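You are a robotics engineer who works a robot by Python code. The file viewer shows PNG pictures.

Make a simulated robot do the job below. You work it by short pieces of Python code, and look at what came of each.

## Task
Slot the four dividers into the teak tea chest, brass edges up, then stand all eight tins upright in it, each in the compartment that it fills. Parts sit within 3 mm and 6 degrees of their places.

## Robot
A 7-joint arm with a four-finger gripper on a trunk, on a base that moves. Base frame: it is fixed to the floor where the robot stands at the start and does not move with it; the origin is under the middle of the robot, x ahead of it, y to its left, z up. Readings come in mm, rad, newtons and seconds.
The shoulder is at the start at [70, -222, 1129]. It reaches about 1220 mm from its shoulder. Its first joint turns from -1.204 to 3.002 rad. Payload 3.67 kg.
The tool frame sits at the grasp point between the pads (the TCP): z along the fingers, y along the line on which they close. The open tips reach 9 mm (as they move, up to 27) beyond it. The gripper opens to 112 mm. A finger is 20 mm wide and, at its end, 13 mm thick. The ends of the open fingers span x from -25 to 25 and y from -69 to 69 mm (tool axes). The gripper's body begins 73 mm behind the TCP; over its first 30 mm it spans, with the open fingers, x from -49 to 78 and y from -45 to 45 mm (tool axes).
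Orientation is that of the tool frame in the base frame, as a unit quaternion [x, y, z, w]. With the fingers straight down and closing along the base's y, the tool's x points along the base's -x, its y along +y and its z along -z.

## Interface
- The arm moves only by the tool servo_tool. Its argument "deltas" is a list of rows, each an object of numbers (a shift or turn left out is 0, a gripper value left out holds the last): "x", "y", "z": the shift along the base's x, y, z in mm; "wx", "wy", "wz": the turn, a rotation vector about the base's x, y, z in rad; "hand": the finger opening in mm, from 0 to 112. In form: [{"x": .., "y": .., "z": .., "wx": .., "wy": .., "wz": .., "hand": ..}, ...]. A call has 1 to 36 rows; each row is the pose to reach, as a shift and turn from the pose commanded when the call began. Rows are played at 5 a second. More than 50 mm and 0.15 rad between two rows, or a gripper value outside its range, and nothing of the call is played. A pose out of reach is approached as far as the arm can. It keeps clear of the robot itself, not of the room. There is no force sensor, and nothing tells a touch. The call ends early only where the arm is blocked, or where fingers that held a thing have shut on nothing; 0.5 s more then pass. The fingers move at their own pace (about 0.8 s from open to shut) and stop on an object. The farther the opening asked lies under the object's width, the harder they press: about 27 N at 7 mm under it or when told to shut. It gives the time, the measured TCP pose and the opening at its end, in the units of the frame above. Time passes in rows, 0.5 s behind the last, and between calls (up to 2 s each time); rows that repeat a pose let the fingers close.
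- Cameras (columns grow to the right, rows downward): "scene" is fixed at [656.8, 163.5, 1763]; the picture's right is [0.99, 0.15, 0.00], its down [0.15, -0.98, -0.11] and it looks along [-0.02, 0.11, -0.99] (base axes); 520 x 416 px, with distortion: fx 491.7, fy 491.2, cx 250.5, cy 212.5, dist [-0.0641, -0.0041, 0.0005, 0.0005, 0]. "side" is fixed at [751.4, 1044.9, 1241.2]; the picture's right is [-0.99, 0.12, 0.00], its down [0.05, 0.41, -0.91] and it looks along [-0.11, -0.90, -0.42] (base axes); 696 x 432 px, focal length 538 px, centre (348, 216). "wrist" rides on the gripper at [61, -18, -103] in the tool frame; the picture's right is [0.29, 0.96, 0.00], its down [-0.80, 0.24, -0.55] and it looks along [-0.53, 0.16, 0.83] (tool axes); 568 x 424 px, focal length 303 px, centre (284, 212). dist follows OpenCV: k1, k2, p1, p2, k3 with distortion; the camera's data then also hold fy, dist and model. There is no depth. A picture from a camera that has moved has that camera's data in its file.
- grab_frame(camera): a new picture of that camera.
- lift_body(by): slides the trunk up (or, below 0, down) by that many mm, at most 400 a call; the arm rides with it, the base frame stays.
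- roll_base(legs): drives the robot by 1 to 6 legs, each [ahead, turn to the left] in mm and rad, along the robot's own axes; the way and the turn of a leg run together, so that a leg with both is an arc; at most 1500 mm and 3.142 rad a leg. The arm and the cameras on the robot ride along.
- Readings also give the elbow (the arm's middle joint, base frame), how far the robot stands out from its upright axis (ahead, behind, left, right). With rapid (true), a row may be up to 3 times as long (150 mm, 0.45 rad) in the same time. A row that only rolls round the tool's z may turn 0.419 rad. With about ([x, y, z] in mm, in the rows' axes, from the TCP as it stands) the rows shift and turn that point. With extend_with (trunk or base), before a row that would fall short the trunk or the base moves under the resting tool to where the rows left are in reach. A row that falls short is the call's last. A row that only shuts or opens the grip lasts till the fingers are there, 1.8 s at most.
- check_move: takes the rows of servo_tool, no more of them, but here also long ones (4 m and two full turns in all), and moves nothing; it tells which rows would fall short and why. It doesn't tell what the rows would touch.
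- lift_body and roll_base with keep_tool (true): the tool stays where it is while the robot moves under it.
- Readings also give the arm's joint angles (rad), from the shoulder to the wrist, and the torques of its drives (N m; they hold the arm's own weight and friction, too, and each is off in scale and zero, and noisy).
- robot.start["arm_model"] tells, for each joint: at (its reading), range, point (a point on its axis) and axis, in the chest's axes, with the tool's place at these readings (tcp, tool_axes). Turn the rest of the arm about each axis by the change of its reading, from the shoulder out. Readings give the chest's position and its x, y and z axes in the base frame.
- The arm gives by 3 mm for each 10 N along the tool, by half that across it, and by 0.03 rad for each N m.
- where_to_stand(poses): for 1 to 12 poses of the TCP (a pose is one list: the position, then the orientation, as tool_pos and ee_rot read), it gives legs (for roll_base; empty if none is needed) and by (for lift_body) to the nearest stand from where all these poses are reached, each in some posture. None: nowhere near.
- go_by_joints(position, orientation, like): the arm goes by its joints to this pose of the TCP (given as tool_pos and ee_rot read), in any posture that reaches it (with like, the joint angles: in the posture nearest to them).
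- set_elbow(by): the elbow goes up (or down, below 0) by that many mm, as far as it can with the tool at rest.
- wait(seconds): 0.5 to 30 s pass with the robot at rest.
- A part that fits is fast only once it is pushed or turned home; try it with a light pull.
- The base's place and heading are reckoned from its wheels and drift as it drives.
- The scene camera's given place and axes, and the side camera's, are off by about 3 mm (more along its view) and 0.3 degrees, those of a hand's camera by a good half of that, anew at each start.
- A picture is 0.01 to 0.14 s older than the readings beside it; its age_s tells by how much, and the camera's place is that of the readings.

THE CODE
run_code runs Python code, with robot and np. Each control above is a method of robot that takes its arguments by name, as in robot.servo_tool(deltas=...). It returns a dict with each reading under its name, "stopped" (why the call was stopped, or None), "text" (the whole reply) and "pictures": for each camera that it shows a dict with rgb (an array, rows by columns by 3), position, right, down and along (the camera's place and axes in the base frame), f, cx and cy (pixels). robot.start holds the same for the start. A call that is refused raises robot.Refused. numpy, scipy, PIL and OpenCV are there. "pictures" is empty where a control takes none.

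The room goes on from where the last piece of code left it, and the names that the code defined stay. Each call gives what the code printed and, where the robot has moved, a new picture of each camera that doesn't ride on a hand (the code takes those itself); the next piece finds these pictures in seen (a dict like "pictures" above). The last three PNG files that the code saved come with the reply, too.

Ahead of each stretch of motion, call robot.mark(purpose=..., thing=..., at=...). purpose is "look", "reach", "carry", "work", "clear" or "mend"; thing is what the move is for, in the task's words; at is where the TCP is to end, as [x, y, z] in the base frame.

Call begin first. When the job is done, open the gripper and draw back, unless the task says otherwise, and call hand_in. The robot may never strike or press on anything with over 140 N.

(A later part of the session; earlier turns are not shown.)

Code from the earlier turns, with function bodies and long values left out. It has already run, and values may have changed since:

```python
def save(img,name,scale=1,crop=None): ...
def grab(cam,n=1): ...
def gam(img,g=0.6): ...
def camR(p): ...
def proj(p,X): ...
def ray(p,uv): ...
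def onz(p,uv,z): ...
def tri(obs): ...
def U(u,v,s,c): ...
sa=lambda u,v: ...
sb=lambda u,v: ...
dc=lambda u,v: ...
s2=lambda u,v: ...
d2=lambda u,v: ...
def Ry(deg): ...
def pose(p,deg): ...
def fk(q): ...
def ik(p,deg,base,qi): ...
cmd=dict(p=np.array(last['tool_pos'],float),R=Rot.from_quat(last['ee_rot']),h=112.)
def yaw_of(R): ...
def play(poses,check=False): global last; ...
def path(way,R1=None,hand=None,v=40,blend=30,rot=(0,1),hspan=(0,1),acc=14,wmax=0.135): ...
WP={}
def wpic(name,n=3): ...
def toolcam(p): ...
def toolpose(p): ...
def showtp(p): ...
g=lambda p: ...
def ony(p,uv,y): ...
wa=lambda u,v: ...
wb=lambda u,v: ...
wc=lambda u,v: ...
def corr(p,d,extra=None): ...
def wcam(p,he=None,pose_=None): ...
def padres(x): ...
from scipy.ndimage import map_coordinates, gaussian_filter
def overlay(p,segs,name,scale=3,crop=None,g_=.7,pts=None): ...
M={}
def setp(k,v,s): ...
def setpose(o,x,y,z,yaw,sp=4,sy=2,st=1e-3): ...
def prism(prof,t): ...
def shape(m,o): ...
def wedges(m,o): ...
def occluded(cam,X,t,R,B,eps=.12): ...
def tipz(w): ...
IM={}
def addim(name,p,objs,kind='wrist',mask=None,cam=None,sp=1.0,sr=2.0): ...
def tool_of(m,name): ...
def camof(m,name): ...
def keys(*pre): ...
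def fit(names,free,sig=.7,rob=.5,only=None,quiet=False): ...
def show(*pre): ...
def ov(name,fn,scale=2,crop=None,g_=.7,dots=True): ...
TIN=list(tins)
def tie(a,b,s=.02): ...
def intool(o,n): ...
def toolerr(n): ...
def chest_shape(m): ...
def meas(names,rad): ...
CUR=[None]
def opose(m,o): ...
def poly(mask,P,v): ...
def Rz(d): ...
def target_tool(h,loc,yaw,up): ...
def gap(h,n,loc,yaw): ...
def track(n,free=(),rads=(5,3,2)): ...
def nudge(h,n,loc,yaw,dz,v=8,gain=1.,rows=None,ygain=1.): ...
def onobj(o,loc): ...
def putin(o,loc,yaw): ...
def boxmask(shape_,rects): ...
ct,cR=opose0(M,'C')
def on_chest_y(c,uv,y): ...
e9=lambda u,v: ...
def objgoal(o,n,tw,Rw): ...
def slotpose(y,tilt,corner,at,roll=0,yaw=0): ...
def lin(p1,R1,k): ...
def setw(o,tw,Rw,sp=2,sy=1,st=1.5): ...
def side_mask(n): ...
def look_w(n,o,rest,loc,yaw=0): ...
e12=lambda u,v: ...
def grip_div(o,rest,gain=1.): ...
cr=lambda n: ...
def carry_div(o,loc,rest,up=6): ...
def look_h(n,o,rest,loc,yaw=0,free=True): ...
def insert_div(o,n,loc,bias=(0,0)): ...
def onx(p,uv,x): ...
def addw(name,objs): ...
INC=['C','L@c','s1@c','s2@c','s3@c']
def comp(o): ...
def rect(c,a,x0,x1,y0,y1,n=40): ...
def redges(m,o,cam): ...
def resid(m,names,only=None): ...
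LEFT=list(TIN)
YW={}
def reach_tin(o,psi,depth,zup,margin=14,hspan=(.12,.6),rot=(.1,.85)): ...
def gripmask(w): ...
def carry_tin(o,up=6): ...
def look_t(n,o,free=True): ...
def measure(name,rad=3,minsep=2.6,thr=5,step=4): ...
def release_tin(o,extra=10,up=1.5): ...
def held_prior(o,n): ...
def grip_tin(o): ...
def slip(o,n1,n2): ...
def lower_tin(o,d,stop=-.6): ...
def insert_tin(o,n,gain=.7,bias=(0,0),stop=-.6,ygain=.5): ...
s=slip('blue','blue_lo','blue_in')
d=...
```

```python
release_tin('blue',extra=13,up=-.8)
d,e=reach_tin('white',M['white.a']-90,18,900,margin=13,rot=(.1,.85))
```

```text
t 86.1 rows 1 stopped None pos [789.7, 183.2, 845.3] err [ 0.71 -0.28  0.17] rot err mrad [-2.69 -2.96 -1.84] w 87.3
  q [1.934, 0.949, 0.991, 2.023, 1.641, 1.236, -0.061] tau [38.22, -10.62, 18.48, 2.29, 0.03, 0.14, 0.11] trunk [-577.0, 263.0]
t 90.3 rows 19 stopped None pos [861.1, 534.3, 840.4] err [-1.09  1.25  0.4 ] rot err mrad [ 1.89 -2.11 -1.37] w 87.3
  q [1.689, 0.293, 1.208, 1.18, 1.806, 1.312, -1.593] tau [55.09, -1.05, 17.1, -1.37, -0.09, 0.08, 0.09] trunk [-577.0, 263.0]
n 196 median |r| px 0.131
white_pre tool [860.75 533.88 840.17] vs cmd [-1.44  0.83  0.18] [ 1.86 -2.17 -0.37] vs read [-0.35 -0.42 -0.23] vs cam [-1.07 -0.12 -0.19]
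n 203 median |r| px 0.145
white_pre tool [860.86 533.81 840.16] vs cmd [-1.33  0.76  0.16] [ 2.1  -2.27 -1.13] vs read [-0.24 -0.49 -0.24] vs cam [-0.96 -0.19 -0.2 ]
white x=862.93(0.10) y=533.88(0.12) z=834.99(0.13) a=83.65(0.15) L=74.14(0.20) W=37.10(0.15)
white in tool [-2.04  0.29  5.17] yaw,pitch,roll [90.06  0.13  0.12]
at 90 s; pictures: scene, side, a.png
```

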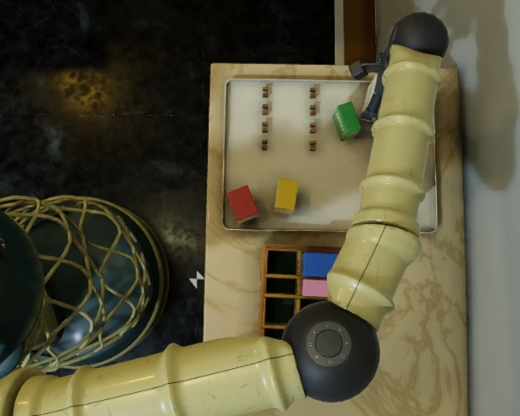

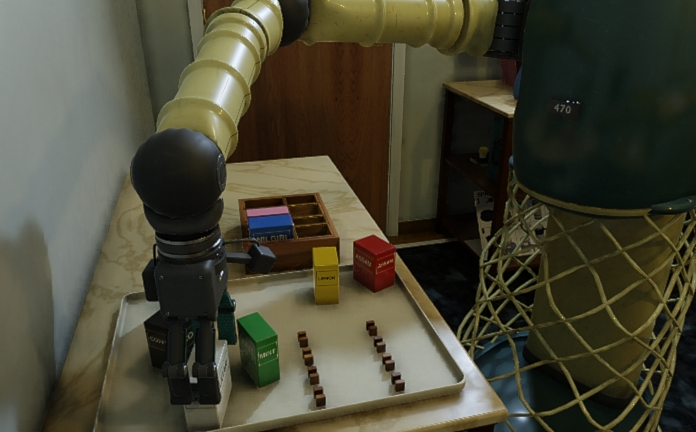

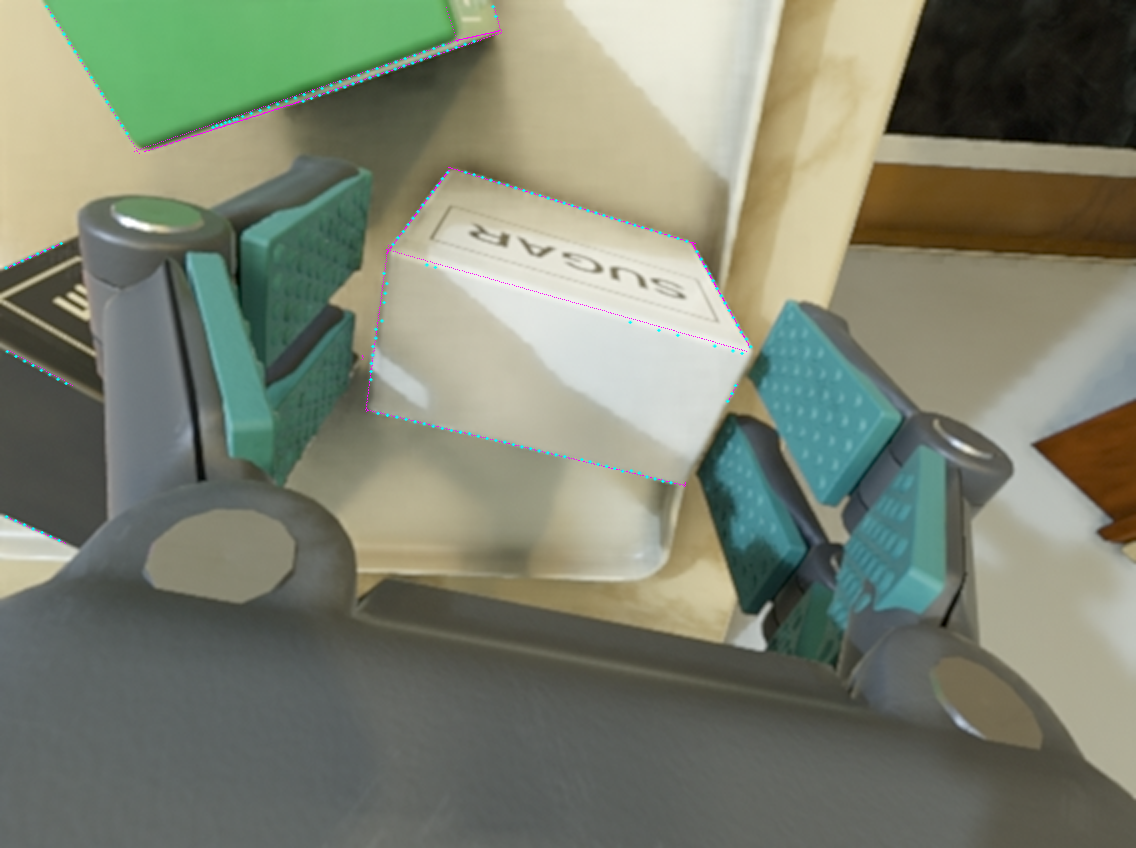

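```python
if grip_tin('white'):
    d=carry_tin('white',up=5); slip('white','white_grip','white_lo')
```

```text
white in tool [-2.04  0.29  5.17] yaw,pitch,roll [90.06  0.13  0.12]
t 90.9 rows 1 stopped None pos [861.5, 533.8, 840.3] err [-0.69  0.75  0.3 ] rot err mrad [ 3.88 -2.22 -1.37] w 74.0
  q [1.689, 0.295, 1.208, 1.18, 1.806, 1.311, -1.595] tau [54.7, -2.38, 17.58, -1.44, -0.03, 0.08, 0.04] trunk [-577.0, 263.0]
white in tool [-2.04  0.29  5.17] yaw,pitch,roll [90.06  0.13  0.12]
n 287 median |r| px 0.151
white_grip tool [861.32 533.2  840.24] vs cmd [-0.87  0.15  0.24] [ 3.4  -1.91 -1.67] vs read [-0.18 -0.6  -0.06] vs cam [-0.87 -0.2  -0.3 ]
white@h x=1.78(0.08) y=0.21(0.12) z=-5.17(0.09) a=90.04(0.10) r=0.19(0.07) p=0.13(0.15)
width 74.0 model 74.13566454076913
t 95.8 rows 22 stopped None pos [805.5, 43.0, 896.7] err [2.35 1.05 0.06] rot err mrad [-7.   -1.74  0.98] w 74.0
  q [2.093, 1.262, 0.951, 2.135, 1.634, 1.396, -0.243] tau [28.43, -18.47, 19.7, 1.75, -0.07, 0.05, 0.08] trunk [-577.0, 263.0]
clearance [0.76 1.09]
n 467 median |r| px 0.218
white_lo tool [804.1   43.99 897.12] vs cmd [0.95 2.05 0.48] [-8.12 -0.41 -1.78] vs read [-1.4   0.99  0.42] vs cam [-0.56  0.9   0.47]
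white@h x=1.68(0.08) y=0.15(0.12) z=-5.20(0.09) a=89.89(0.12) r=0.13(0.09) p=-0.03(0.15)
held fit 127 0.08713928201780968
off its place (bottom ends, top): [ 1.17  1.47 51.16] [ 1.31  1.47 50.93] [ 1.31  1.2  50.95] [ 1.17  1.2  51.17] [ 1.23  1.76 51.05]
slip (0.9721402444776236, 0.0, 0.0)
at 96 s; pictures: scene, side, c.png, a.png, b.png
```

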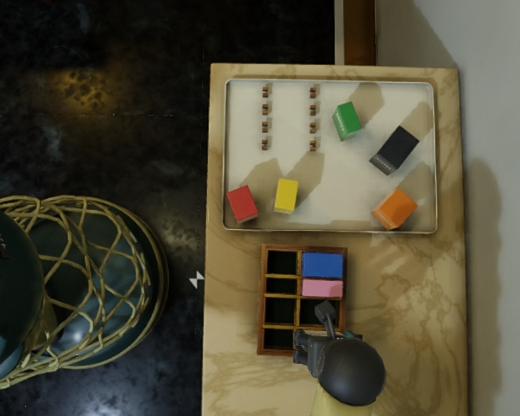

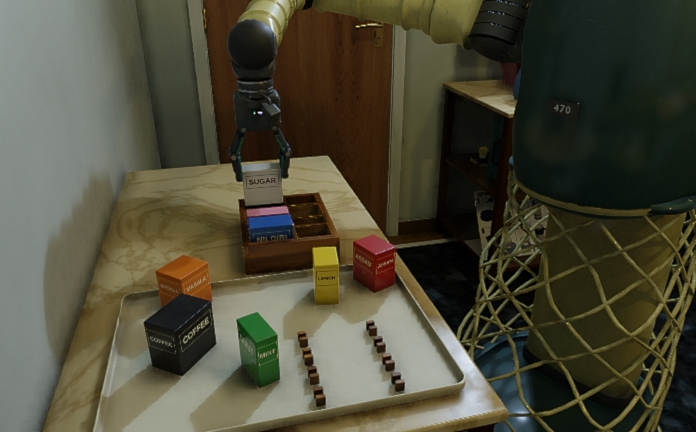

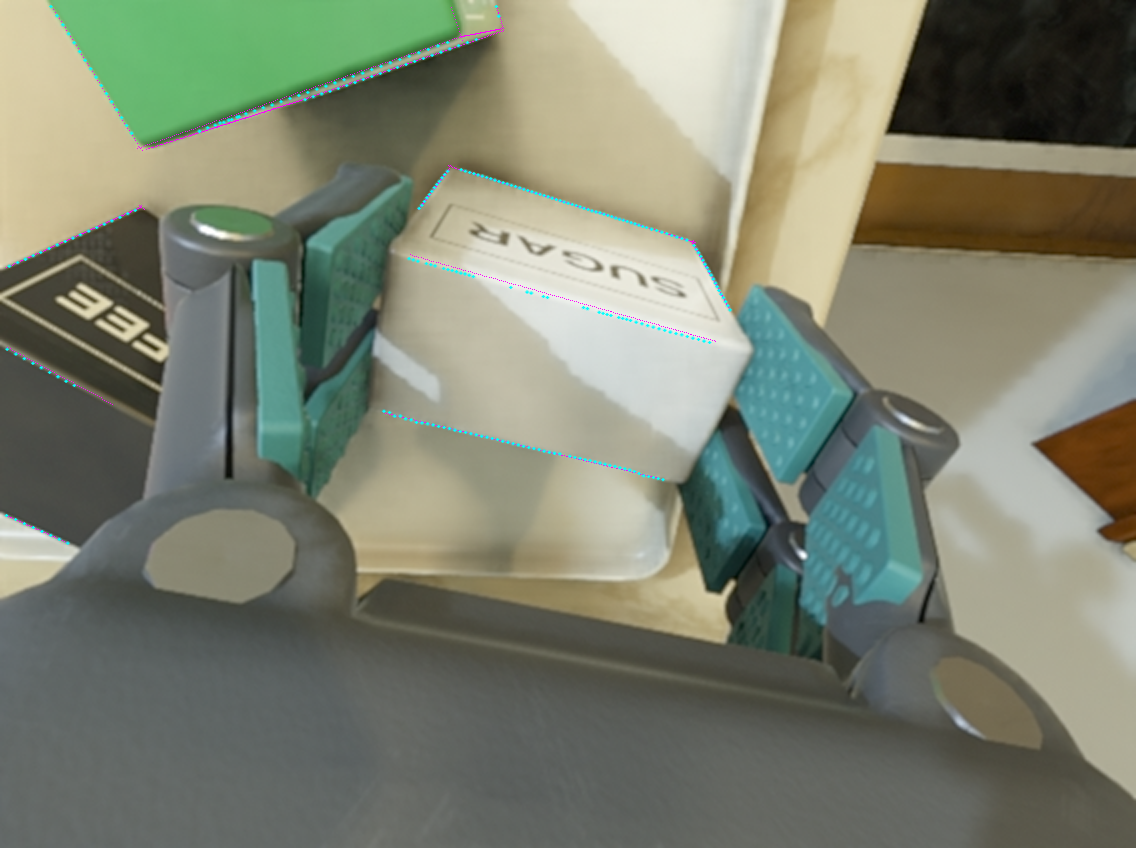

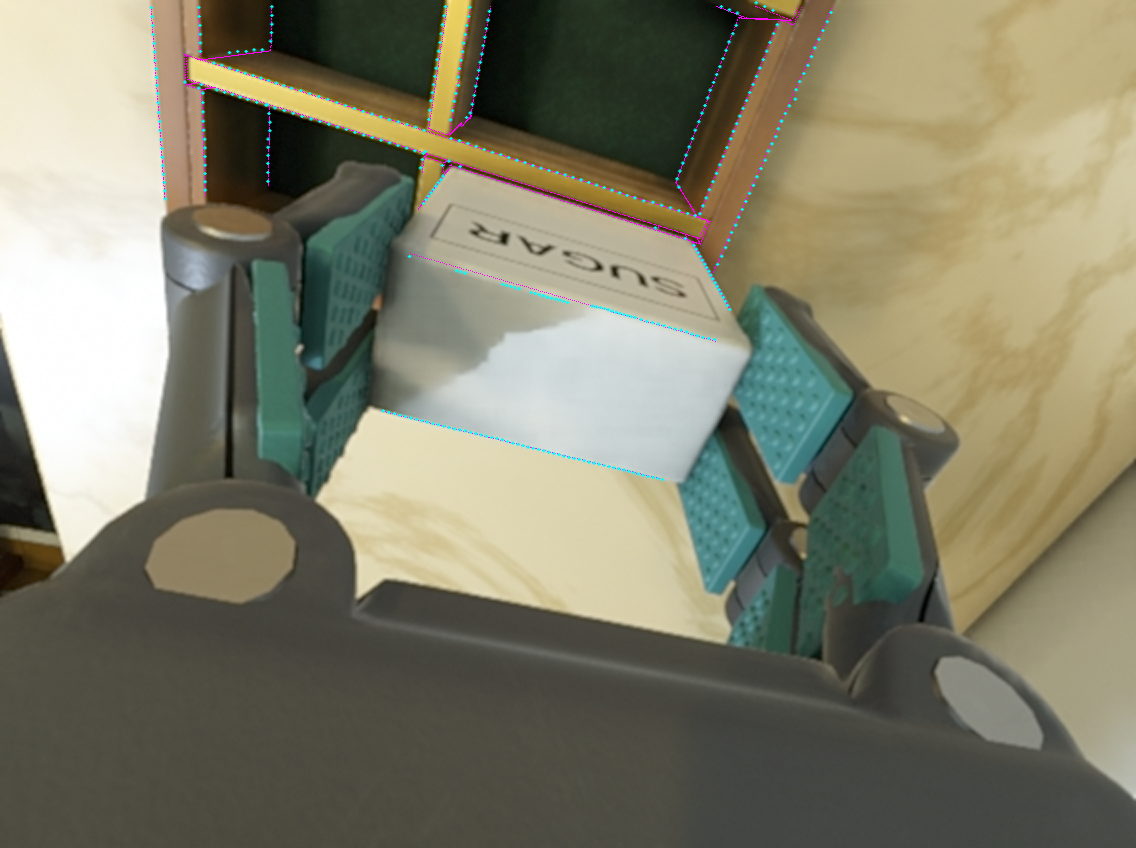

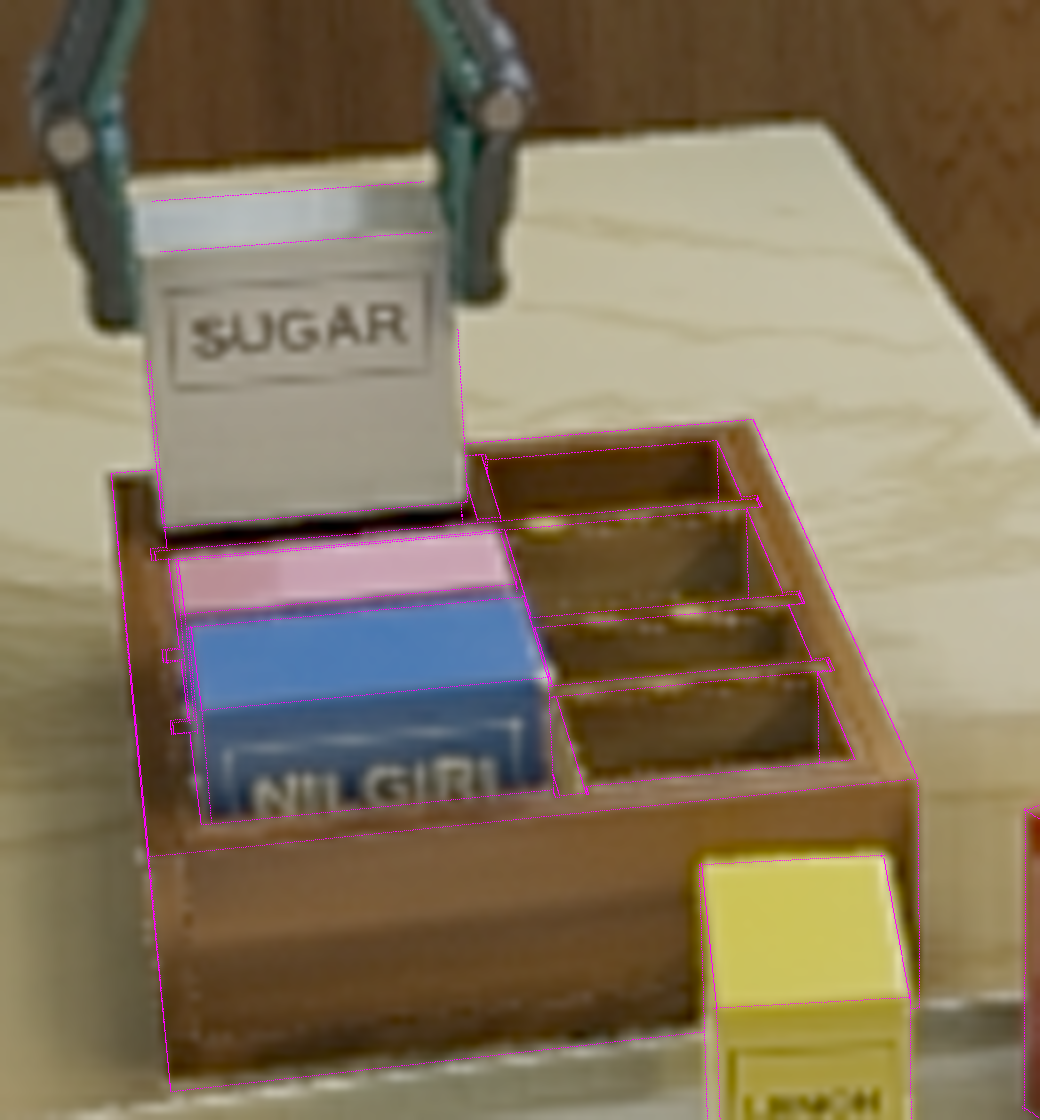

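```python
def place_tin(o,d,stop=-1.6,tol=.6):
    h=o+'@h'; n=o+'_lo'; loc,cl=comp(o)
    if (abs(d[:4,:2]).max(0)>cl*.55).any():
        r=play(nudge(h,n,loc,0,d[:4,2].min()-M['cd']-1.6,gain=.6,ygain=.5)); n=o+'_lo2'; d=look_t(n,o,free=False)
        if (abs(d[:4,:2]).max(0)>cl*1.0).any(): return d
    return insert_tin(o,n,gain=.55,ygain=0,stop=stop)
d=place_tin('white',d)
```

```text
correction [-0.67 -0.87  0.  ] 0.10362401729573986
t 96.6 rows 2 stopped None pos [803.8, 41.4, 892.4] err [ 1.32  0.32 -0.48] rot err mrad [-8.47 -0.41 -0.82] w 74.0
  q [2.089, 1.265, 0.946, 2.138, 1.628, 1.391, -0.241] tau [28.56, -19.16, 19.07, 1.38, 0.02, 0.05, 0.05] trunk [-577.0, 263.0]
n 486 median |r| px 0.197
white_lo2 tool [802.77  42.5  892.34] vs cmd [ 0.29  1.42 -0.53] [-7.7   1.16 -3.61] vs read [-1.03  1.1  -0.06] vs cam [-0.58  0.9   0.17]
held fit 175 0.17533480444128224
off its place (bottom ends, top): [-0.4   0.16 46.42] [-0.27  0.16 46.22] [-0.27 -0.11 46.11] [-0.4  -0.11 46.31] [-0.23  0.41 46.26]
off its place (bottom ends, top): [-0.4   0.16 46.42] [-0.27  0.16 46.22] [-0.27 -0.11 46.11] [-0.4  -0.11 46.31] [-0.23  0.41 46.26]
correction [0.18 0.01 0.  ] 0.0
t 97.8 rows 3 stopped None pos [802.1, 41.2, 888.5] err [-0.56  0.11 -0.04] rot err mrad [-6.99 -1.75 -0.82] w 74.0
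  q [2.051, 1.269, 0.983, 2.136, 1.616, 1.396, -0.241] tau [29.2, -17.14, 19.16, 1.33, -0.13, 0.22, -0.03] trunk [-577.0, 263.0]
n 437 median |r| px 0.199
white_in tool [802.89  43.29 889.01] vs cmd [0.23 2.2  0.48] [-7.62 -0.06 -2.81] vs read [0.79 2.09 0.51] vs cam [-0.01  1.36  0.32]
held fit 120 0.08865921418759881
off its place (bottom ends, top): [-0.1   0.89 43.04] [ 0.01  0.89 42.84] [ 0.01  0.68 42.83] [-0.1   0.68 43.03] [-0.03  1.18 42.93]
slip (0.9993213210686898, 0.0, 0.0)
t 99.5 rows 7 stopped None pos [804.7, 41.4, 846.2] err [1.95 0.94 2.2 ] rot err mrad [-1.21 -4.3  -0.82] w 74.0
  q [2.0, 1.262, 0.942, 2.129, 1.56, 1.323, -0.234] tau [26.51, -17.04, 17.35, 3.58, 0.56, -0.38, 0.07] trunk [-577.0, 263.0]
n 464 median |r| px 0.234
white_home tool [803.98  41.17 846.13] vs cmd [1.22 0.71 2.13] [-3.98 -1.07 -5.87] vs read [-0.72 -0.23 -0.07] vs cam [0.12 0.02 0.22]
held fit 73 0.3347508107371112
off its place (bottom ends, top): [ 0.82 -0.93  0.04] [ 1.04 -0.93 -0.03] [ 1.04 -1.37  0.05] [ 0.82 -1.37  0.12] [ 0.85 -1.01  0.05]
at 99 s; pictures: scene, side, a.png, b.png
```

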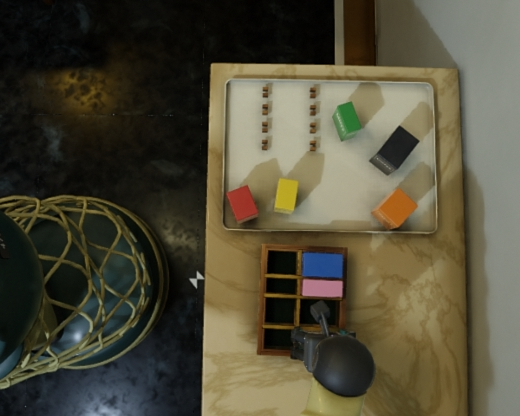

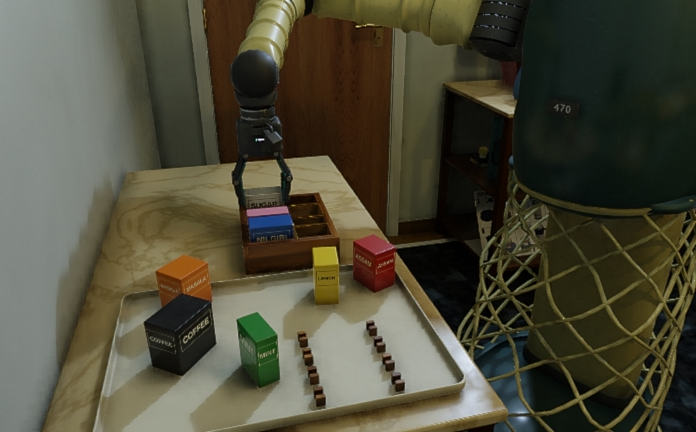

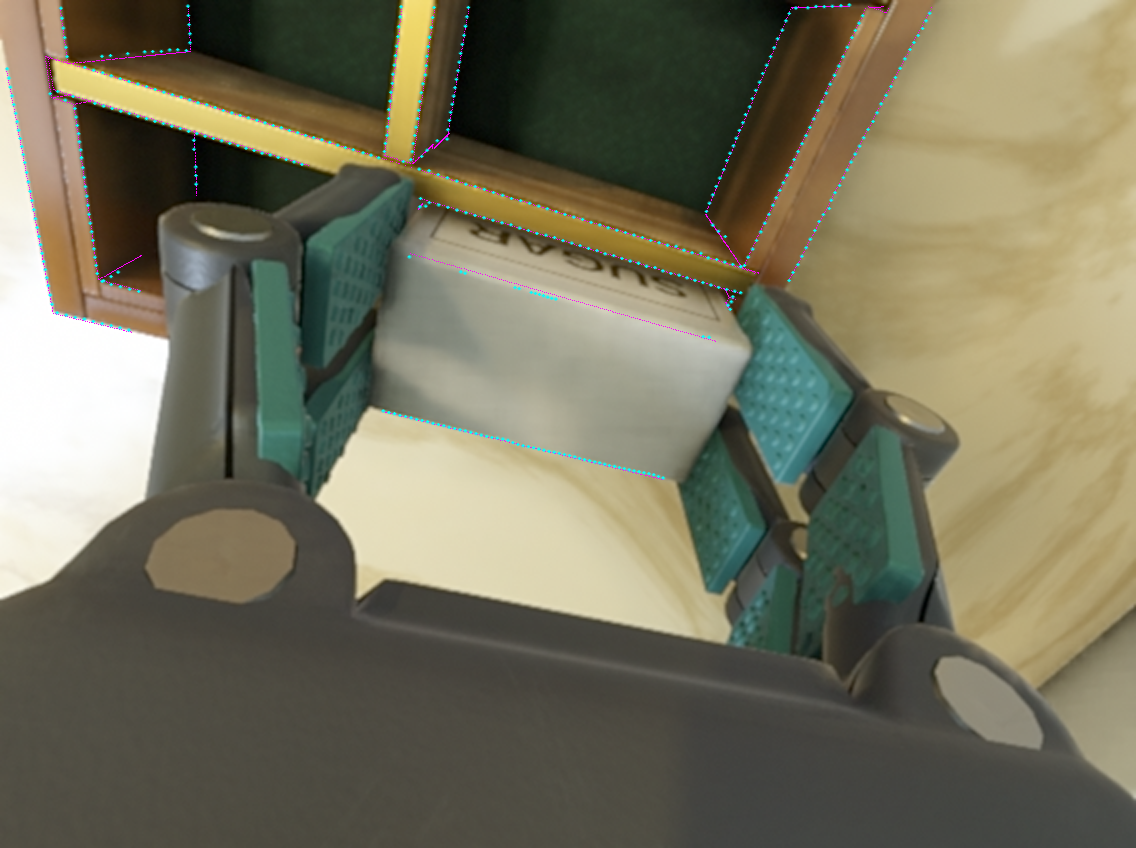

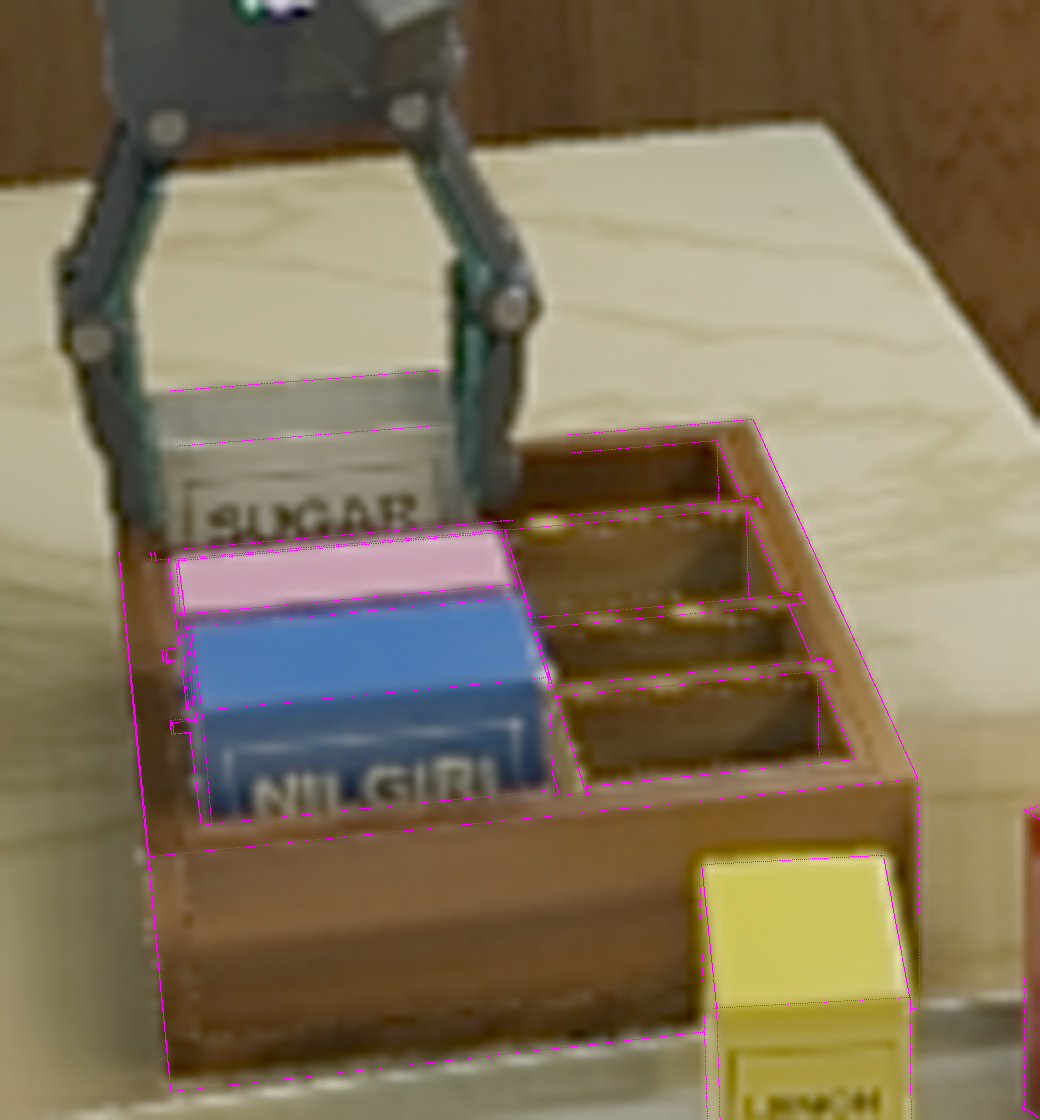

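```python
release_tin('white',extra=13,up=1)
d,e=reach_tin('black',M['black.a']-90,18,900,margin=13,rot=(.1,.85))
if abs(d[0])<3 and abs(d[1])<3 and abs(e[0]-90)<1.5:
    if grip_tin('black'):
        d=carry_tin('black',up=5); slip('black','black_grip','black_lo')
```

```text
t 100.1 rows 1 stopped None pos [803.7, 41.1, 846.9] err [0.95 0.64 1.9 ] rot err mrad [-1.21 -4.3  -0.82] w 87.7
  q [2.0, 1.262, 0.942, 2.131, 1.56, 1.321, -0.232] tau [29.45, -15.5, 19.26, 1.89, -0.03, 0.05, -0.08] trunk [-577.0, 263.0]
t 104.2 rows 18 stopped None pos [907.7, 431.4, 840.4] err [0.72 1.32 0.39] rot err mrad [-6.85 -2.27  2.7 ] w 87.7
  q [1.74, 0.471, 1.143, 1.323, 1.81, 1.279, -1.22] tau [53.24, -3.08, 18.55, -1.62, -0.15, 0.1, 0.11] trunk [-577.0, 263.0]
n 168 median |r| px 0.179
black_pre tool [907.92 431.08 840.42] vs cmd [0.94 1.   0.41] [-5.68 -1.63  1.87] vs read [ 0.22 -0.32  0.02] vs cam [ 0.28  0.49 -0.  ]
n 163 median |r| px 0.159
black_pre tool [907.87 430.85 840.32] vs cmd [0.88 0.77 0.32] [-5.54 -1.6   2.09] vs read [ 0.17 -0.55 -0.08] vs cam [ 0.22  0.26 -0.1 ]
black x=907.46(0.20) y=430.80(0.33) z=834.99(0.13) a=59.08(0.15) L=74.08(0.19) W=50.25(0.27)
black in tool [ 0.34 -0.24  5.34] yaw,pitch,roll [89.75 -0.23  0.24]
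black in tool [ 0.34 -0.24  5.34] yaw,pitch,roll [89.75 -0.23  0.24]
t 104.7 rows 1 stopped None pos [906.8, 431.3, 840.6] err [-0.18  1.22  0.59] rot err mrad [-6.85 -2.27  2.7 ] w 74.5
  q [1.74, 0.473, 1.143, 1.326, 1.81, 1.279, -1.22] tau [51.94, -3.28, 18.15, -1.33, -0.11, -0.03, 0.1] trunk [-577.0, 263.0]
black in tool [ 0.34 -0.24  5.34] yaw,pitch,roll [89.75 -0.23  0.24]
n 216 median |r| px 0.163
black_grip tool [907.02 430.28 840.44] vs cmd [0.04 0.21 0.43] [-5.23 -1.45  2.54] vs read [ 0.22 -1.02 -0.16] vs cam [-0.05  0.12  0.06]
black@h x=-0.09(0.08) y=0.41(0.12) z=-5.31(0.08) a=89.93(0.10) r=0.22(0.08) p=-0.39(0.15)
width 74.5 model 74.07908850578089
t 108.7 rows 18 stopped None pos [797.4, 91.8, 897.5] err [-0.15  0.23  0.72] rot err mrad [-2.69 -2.96  3.81] w 74.5
  q [2.077, 1.154, 0.951, 2.114, 1.662, 1.346, -0.18] tau [30.96, -17.76, 18.99, 0.51, -0.07, -0.05, -0.06] trunk [-577.0, 263.0]
clearance [0.86 1.31]
n 447 median |r| px 0.208
black_lo tool [796.93  91.06 896.8 ] vs cmd [-0.62 -0.51  0.02] [-2.44 -4.54  1.2 ] vs read [-0.47 -0.74 -0.7 ] vs cam [-0.61 -0.35 -0.21]
black@h x=-0.09(0.09) y=0.09(0.12) z=-5.25(0.09) a=89.76(0.10) r=0.44(0.07) p=-0.05(0.16)
held fit 158 0.1512011080823766
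off its place (bottom ends, top): [-1.15 -0.28 50.35] [-1.   -0.28 50.59] [-1.   -0.51 50.97] [-1.15 -0.51 50.73] [-1.45 -0.74 50.66]
slip (0.9540514401652923, 0.0, 0.0)
at 109 s; pictures: scene, side, c.png, a.png, b.png
```

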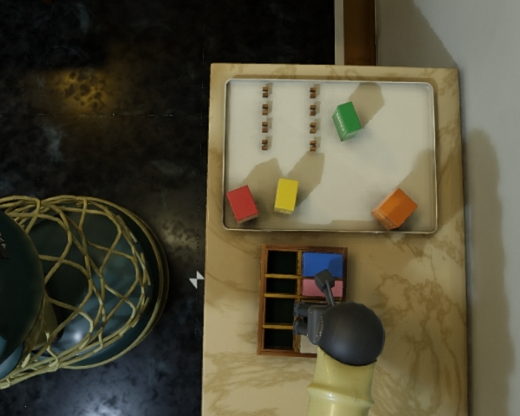

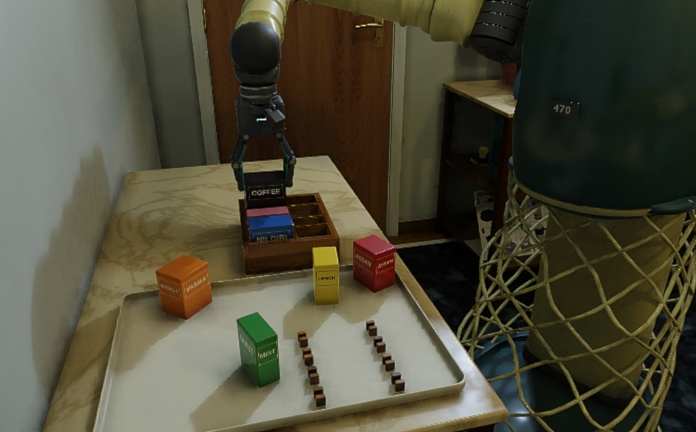

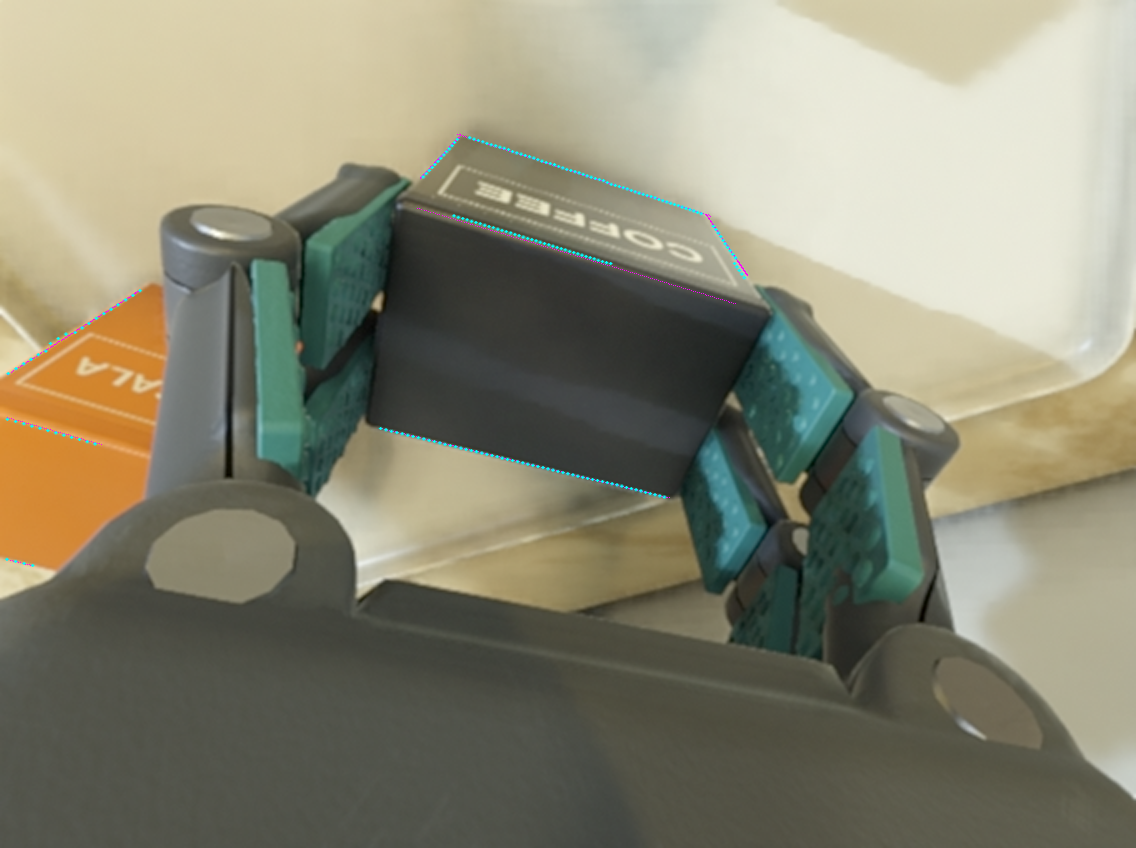

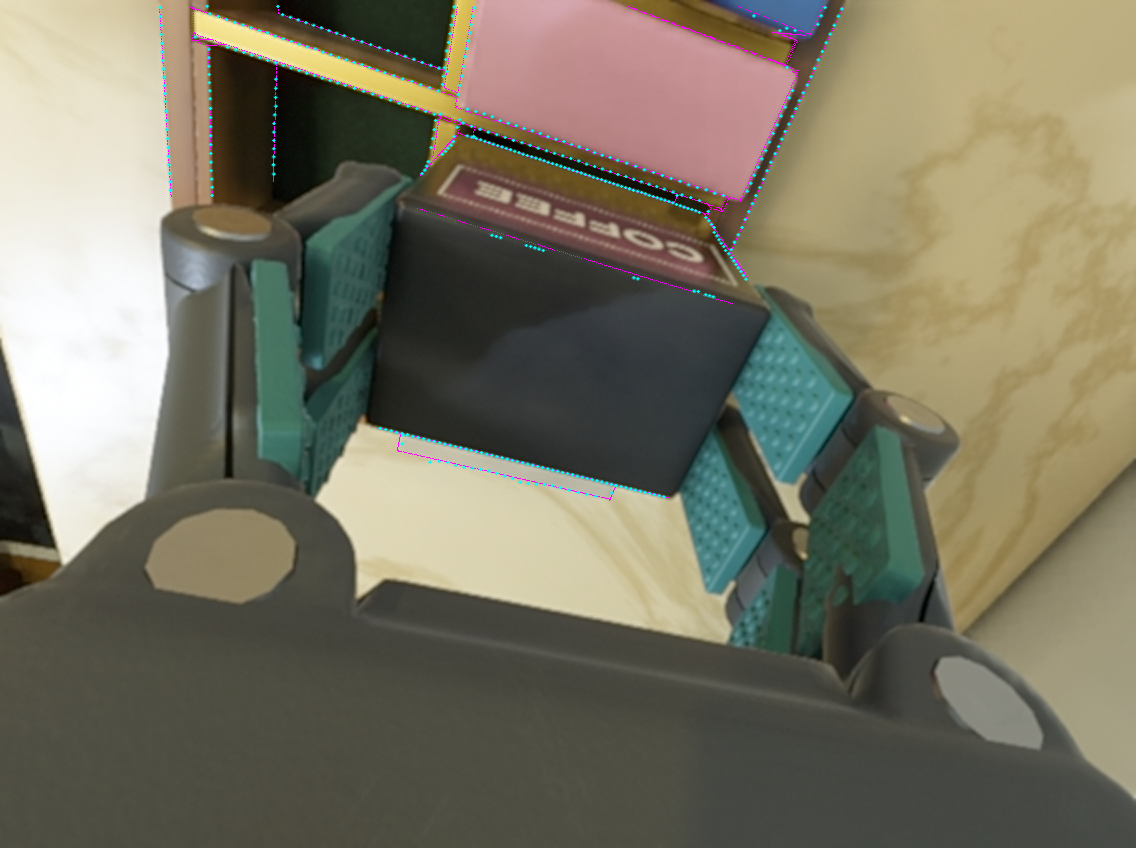

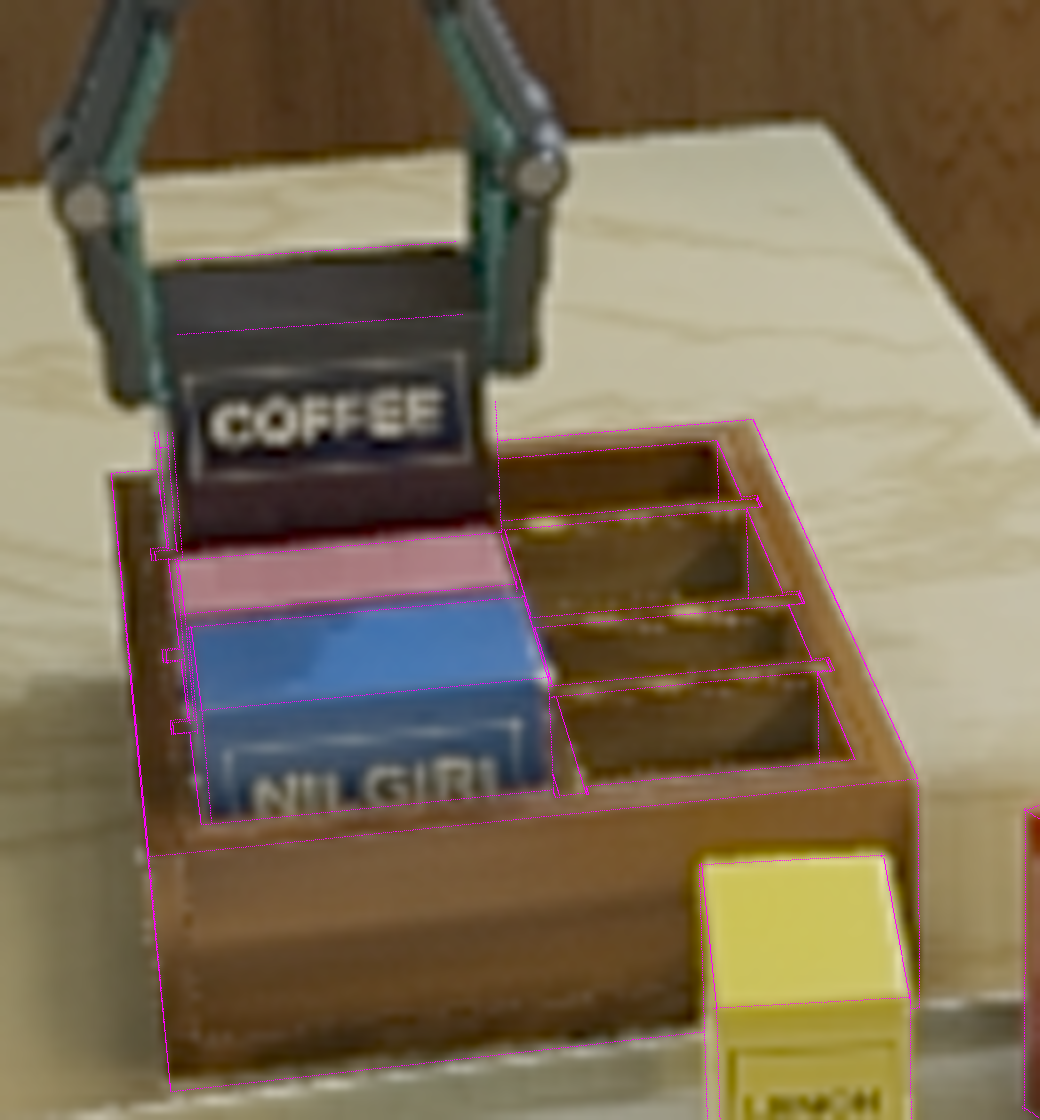

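```python
def inkeys(): return [o+'.'+k for o in INC if o.split('@')[0] in TIN for k in 'xya']
def look_t(n,o,free=True,new=True):
    h=o+'@h'; objs=[h]+INC+LEFT
    if new: wpic(n)
    addw(n,objs); track(n,rads=(5,3))
    addim('Dn',grab('side',6),objs,'fixed',mask=side_mask(n),cam='side'); IM['Dn']['tool']=n
    for rad in (3,2):
        meas([n,'Dn'],rad); fit([n],keys(n,*inkeys(),*([h] if free else [])),rob=rad/4,quiet=True,only=[h]+INC)
    if free: show(h)
    ov(n,'a.png',2); ov('Dn','b.png',8,(225,140,355,280),g_=.55,dots=False); return gap(h,n,comp(o)[0],0)
d=look_t('black_lo','black',new=False)
d=place_tin('black',d,stop=-1.2)
```

```text
n 452 median |r| px 0.183
black_lo tool [796.79  91.01 896.71] vs cmd [-0.76 -0.56 -0.07] [-2.36 -5.31  0.67] vs read [-0.61 -0.79 -0.79] vs cam [-0.76 -0.4  -0.3 ]
black@h x=-0.09(0.09) y=0.10(0.12) z=-5.25(0.09) a=89.76(0.10) r=0.44(0.07) p=-0.07(0.16)
off its place (bottom ends, top): [-1.   -0.26 50.36] [-0.82 -0.26 50.54] [-0.82 -0.53 50.78] [-1.   -0.53 50.6 ] [-1.14 -0.65 50.57]
correction [0.52 0.29 0.  ] 0.10189936643629306
t 109.7 rows 2 stopped None pos [798.6, 92.2, 893.3] err [ 0.53  0.34 -0.29] rot err mrad [-4.17 -1.61  2.03] w 74.5
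  q [2.072, 1.152, 0.949, 2.112, 1.658, 1.34, -0.18] tau [32.0, -16.12, 19.44, 0.43, -0.01, 0.17, -0.02] trunk [-577.0, 263.0]
n 461 median |r| px 0.159
black_lo2 tool [797.75  91.74 893.21] vs cmd [-0.32 -0.12 -0.38] [-4.65 -2.04 -1.6 ] vs read [-0.85 -0.46 -0.09] vs cam [-0.82 -0.27 -0.15]
off its place (bottom ends, top): [-0.46  0.21 46.93] [-0.29  0.2  47.1 ] [-0.29 -0.05 47.33] [-0.46 -0.05 47.16] [-0.6  -0.16 47.13]
off its place (bottom ends, top): [-0.46  0.21 46.93] [-0.29  0.2  47.1 ] [-0.29 -0.05 47.33] [-0.46 -0.05 47.16] [-0.6  -0.16 47.13]
correction [ 0.21 -0.02  0.  ] 0.0
t 110.6 rows 3 stopped None pos [800.3, 92.9, 889.1] err [2.02 1.06 0.76] rot err mrad [-5.65 -0.27  2.03] w 74.5
  q [2.066, 1.148, 0.946, 2.108, 1.653, 1.332, -0.178] tau [32.07, -16.34, 19.03, 1.46, -0.19, 0.26, 0.05] trunk [-577.0, 263.0]
n 409 median |r| px 0.176
black_in tool [798.43  92.68 888.47] vs cmd [0.16 0.84 0.13] [-5.06 -0.67 -0.61] vs read [-1.87 -0.22 -0.63] vs cam [-0.7  -0.05 -0.2 ]
off its place (bottom ends, top): [ 0.31  1.09 42.29] [ 0.39  1.09 42.44] [ 0.39  0.96 42.52] [ 0.31  0.96 42.38] [ 0.26  0.82 42.41]
slip (0.9959585704275794, 0.0, 0.0)
t 112.3 rows 7 stopped None pos [799.3, 91.8, 846.4] err [1.18 0.66 1.66] rot err mrad [-2.69 -2.96  2.03] w 74.5
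  q [2.016, 1.136, 0.911, 2.103, 1.6, 1.265, -0.166] tau [31.6, -15.6, 17.73, 2.27, -0.17, 0.3, 0.04] trunk [-577.0, 263.0]
n 500 median |r| px 0.319
black_home tool [798.21  92.57 846.74] vs cmd [0.09 1.43 2.01] [-3.17 -0.41  0.85] vs read [-1.09  0.77  0.34] vs cam [-0.2   0.85  0.83]
off its place (bottom ends, top): [-0.02  0.97  0.39] [0.1  0.97 0.68] [0.1  0.8  0.78] [-0.02  0.8   0.49] [-0.06  0.47  0.59]
at 112 s; pictures: scene, side, a.png, b.png
```

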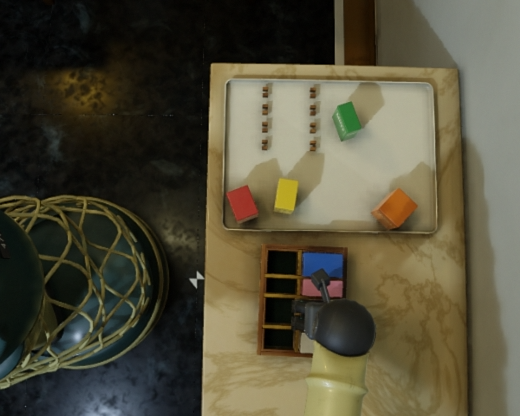

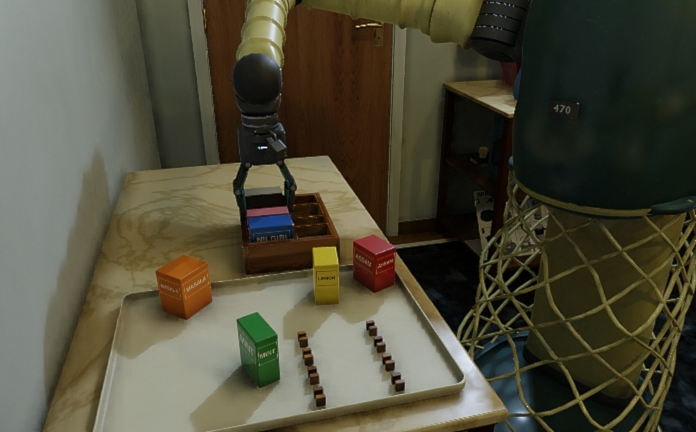

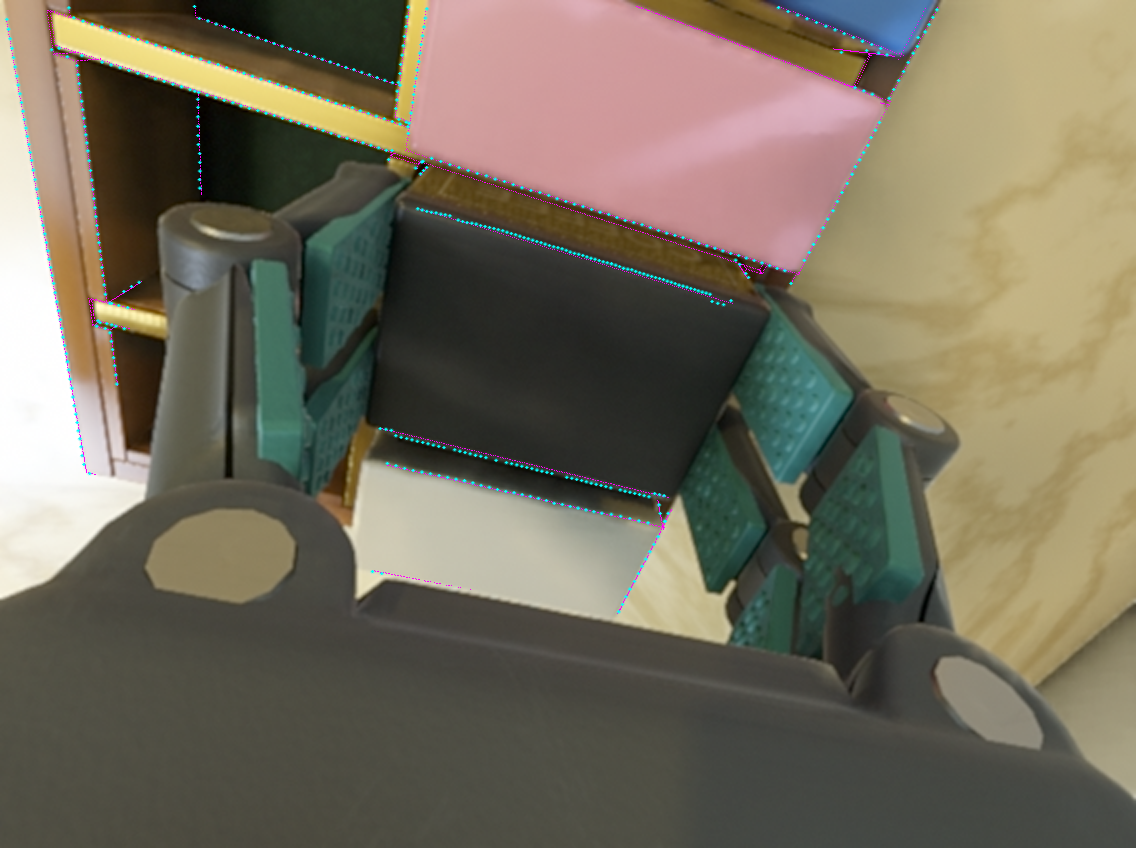

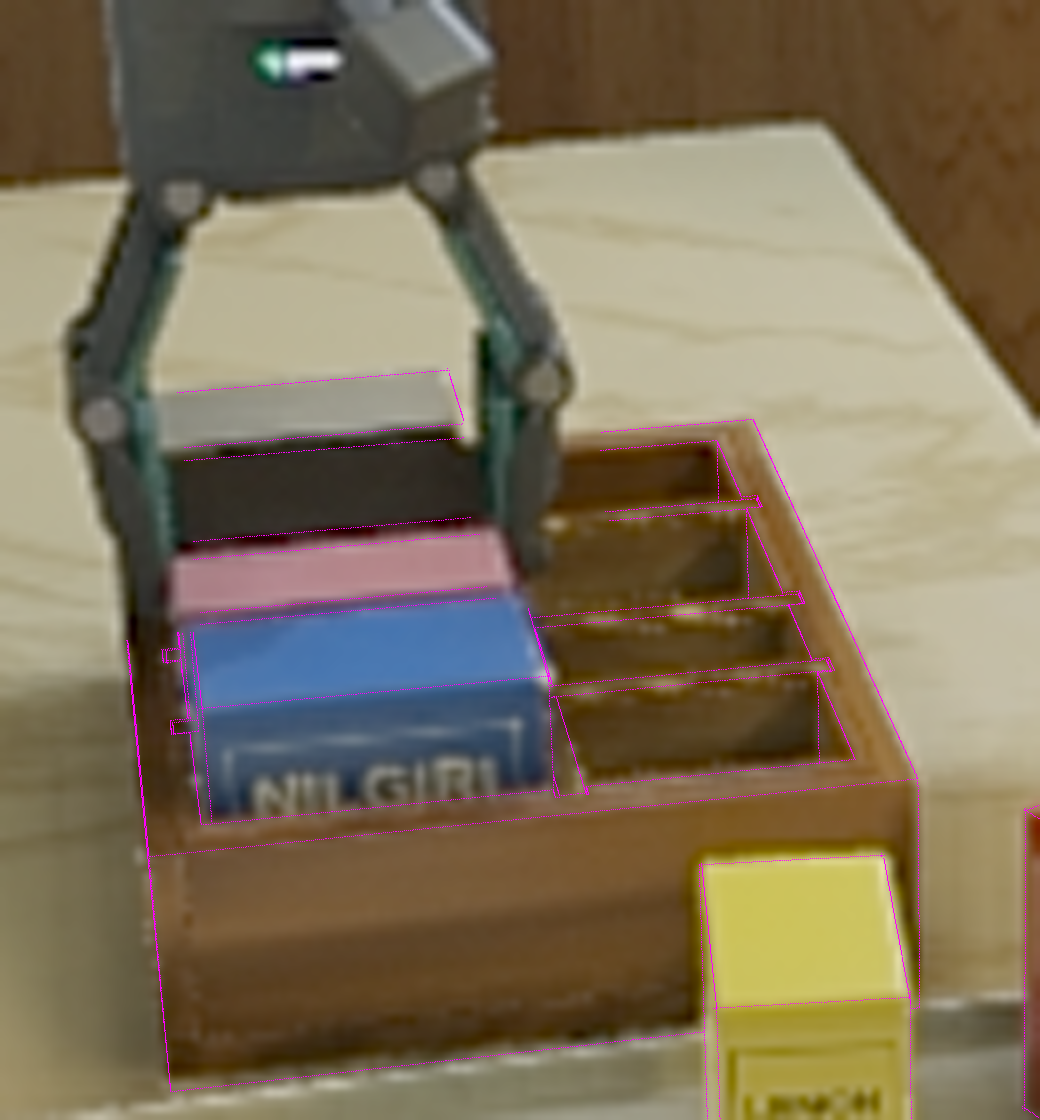

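```python
release_tin('black',extra=10,up=.8)
d,e=reach_tin('red',M['red.a'],18,900,margin=13,rot=(.13,.82),hspan=(.14,.6))
if abs(d[0])<3 and abs(d[1])<3 and abs(e[0])<2:
    if grip_tin('red'):
        d=carry_tin('red',up=5); slip('red','red_grip','red_lo')
```

```text
t 112.9 rows 1 stopped None pos [799.5, 92.1, 845.5] err [ 1.38  0.96 -0.04] rot err mrad [-4.17 -1.61  2.03] w 83.6
  q [2.014, 1.134, 0.911, 2.101, 1.602, 1.265, -0.166] tau [32.27, -14.85, 18.74, 2.02, -0.19, 0.06, 0.14] trunk [-577.0, 263.0]
t 116.1 rows 14 stopped None pos [622.5, 278.2, 844.9] err [0.27 0.63 0.79] rot err mrad [-2.73 -0.72 -3.34] w 55.9
  q [1.904, 0.688, 1.047, 2.192, 1.611, 1.178, -0.052] tau [38.95, -5.52, 17.3, 1.58, -0.13, 0.07, 0.0] trunk [-577.0, 263.0]
n 221 median |r| px 0.365
red_pre tool [622.03 277.42 845.73] vs cmd [-0.2  -0.15  1.62] [-0.86  0.2  -2.81] vs read [-0.47 -0.78  0.83] vs cam [-0.29 -0.41  0.99]
n 243 median |r| px 0.347
red_pre tool [621.69 277.69 845.71] vs cmd [-0.54  0.13  1.6 ] [ 1.77  0.34 -4.74] vs read [-0.81 -0.51  0.81] vs cam [-0.63 -0.13  0.97]
red x=622.17(0.16) y=279.40(0.16) z=834.99(0.13) a=-60.45(0.19) L=58.08(0.19) W=43.45(0.23)
red in tool [ 1.24  1.24 10.72] yaw,pitch,roll [ 0.4  -0.1  -0.03]
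red in tool [ 1.24  1.24 10.72] yaw,pitch,roll [ 0.4  -0.1  -0.03]
t 116.6 rows 1 stopped None pos [622.6, 278.0, 844.8] err [0.37 0.43 0.69] rot err mrad [-2.73 -0.72 -3.34] w 44.1
  q [1.904, 0.689, 1.047, 2.192, 1.611, 1.176, -0.052] tau [38.33, -5.94, 17.49, 1.23, 0.1, 0.1, -0.06] trunk [-577.0, 263.0]
red in tool [ 1.24  1.24 10.72] yaw,pitch,roll [ 0.4  -0.1  -0.03]
n 282 median |r| px 0.289
red_grip tool [621.59 277.64 845.61] vs cmd [-0.64  0.07  1.5 ] [ 1.15  0.01 -5.37] vs read [-1.01 -0.36  0.81] vs cam [-0.8  -0.02  0.94]
red@h x=-1.37(0.09) y=0.06(0.11) z=-10.68(0.09) a=0.04(0.14) r=0.05(0.18) p=-0.19(0.08)
width 44.1 model 43.44751454027151
t 120.3 rows 17 stopped None pos [717.6, 178.7, 903.2] err [0.43 0.96 1.05] rot err mrad [ 2.    0.09 -1.75] w 44.1
  q [1.969, 0.988, 1.094, 2.187, 1.669, 1.333, -1.496] tau [35.27, -10.3, 18.61, 0.84, -0.06, 0.19, 0.05] trunk [-577.0, 263.0]
clearance [1.01 0.96]
n 802 median |r| px 0.36
red_lo tool [716.85 177.88 903.24] vs cmd [-0.32  0.14  1.09] [ 2.58  2.77 -3.57] vs read [-0.75 -0.82  0.04] vs cam [-0.59 -0.04  0.23]
red@h x=-1.28(0.10) y=0.17(0.11) z=-10.73(0.09) a=0.04(0.14) r=0.10(0.22) p=-0.02(0.10)
off its place (bottom ends, top): [-0.92  0.62 51.44] [-0.85  0.62 51.6 ] [-0.85  0.53 51.57] [-0.92  0.53 51.41] [-0.85  0.31 51.51]
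slip (0.9728277796843994, 0.0, 0.0)
at 120 s; pictures: scene, side, c.png, a.png, b.png
```

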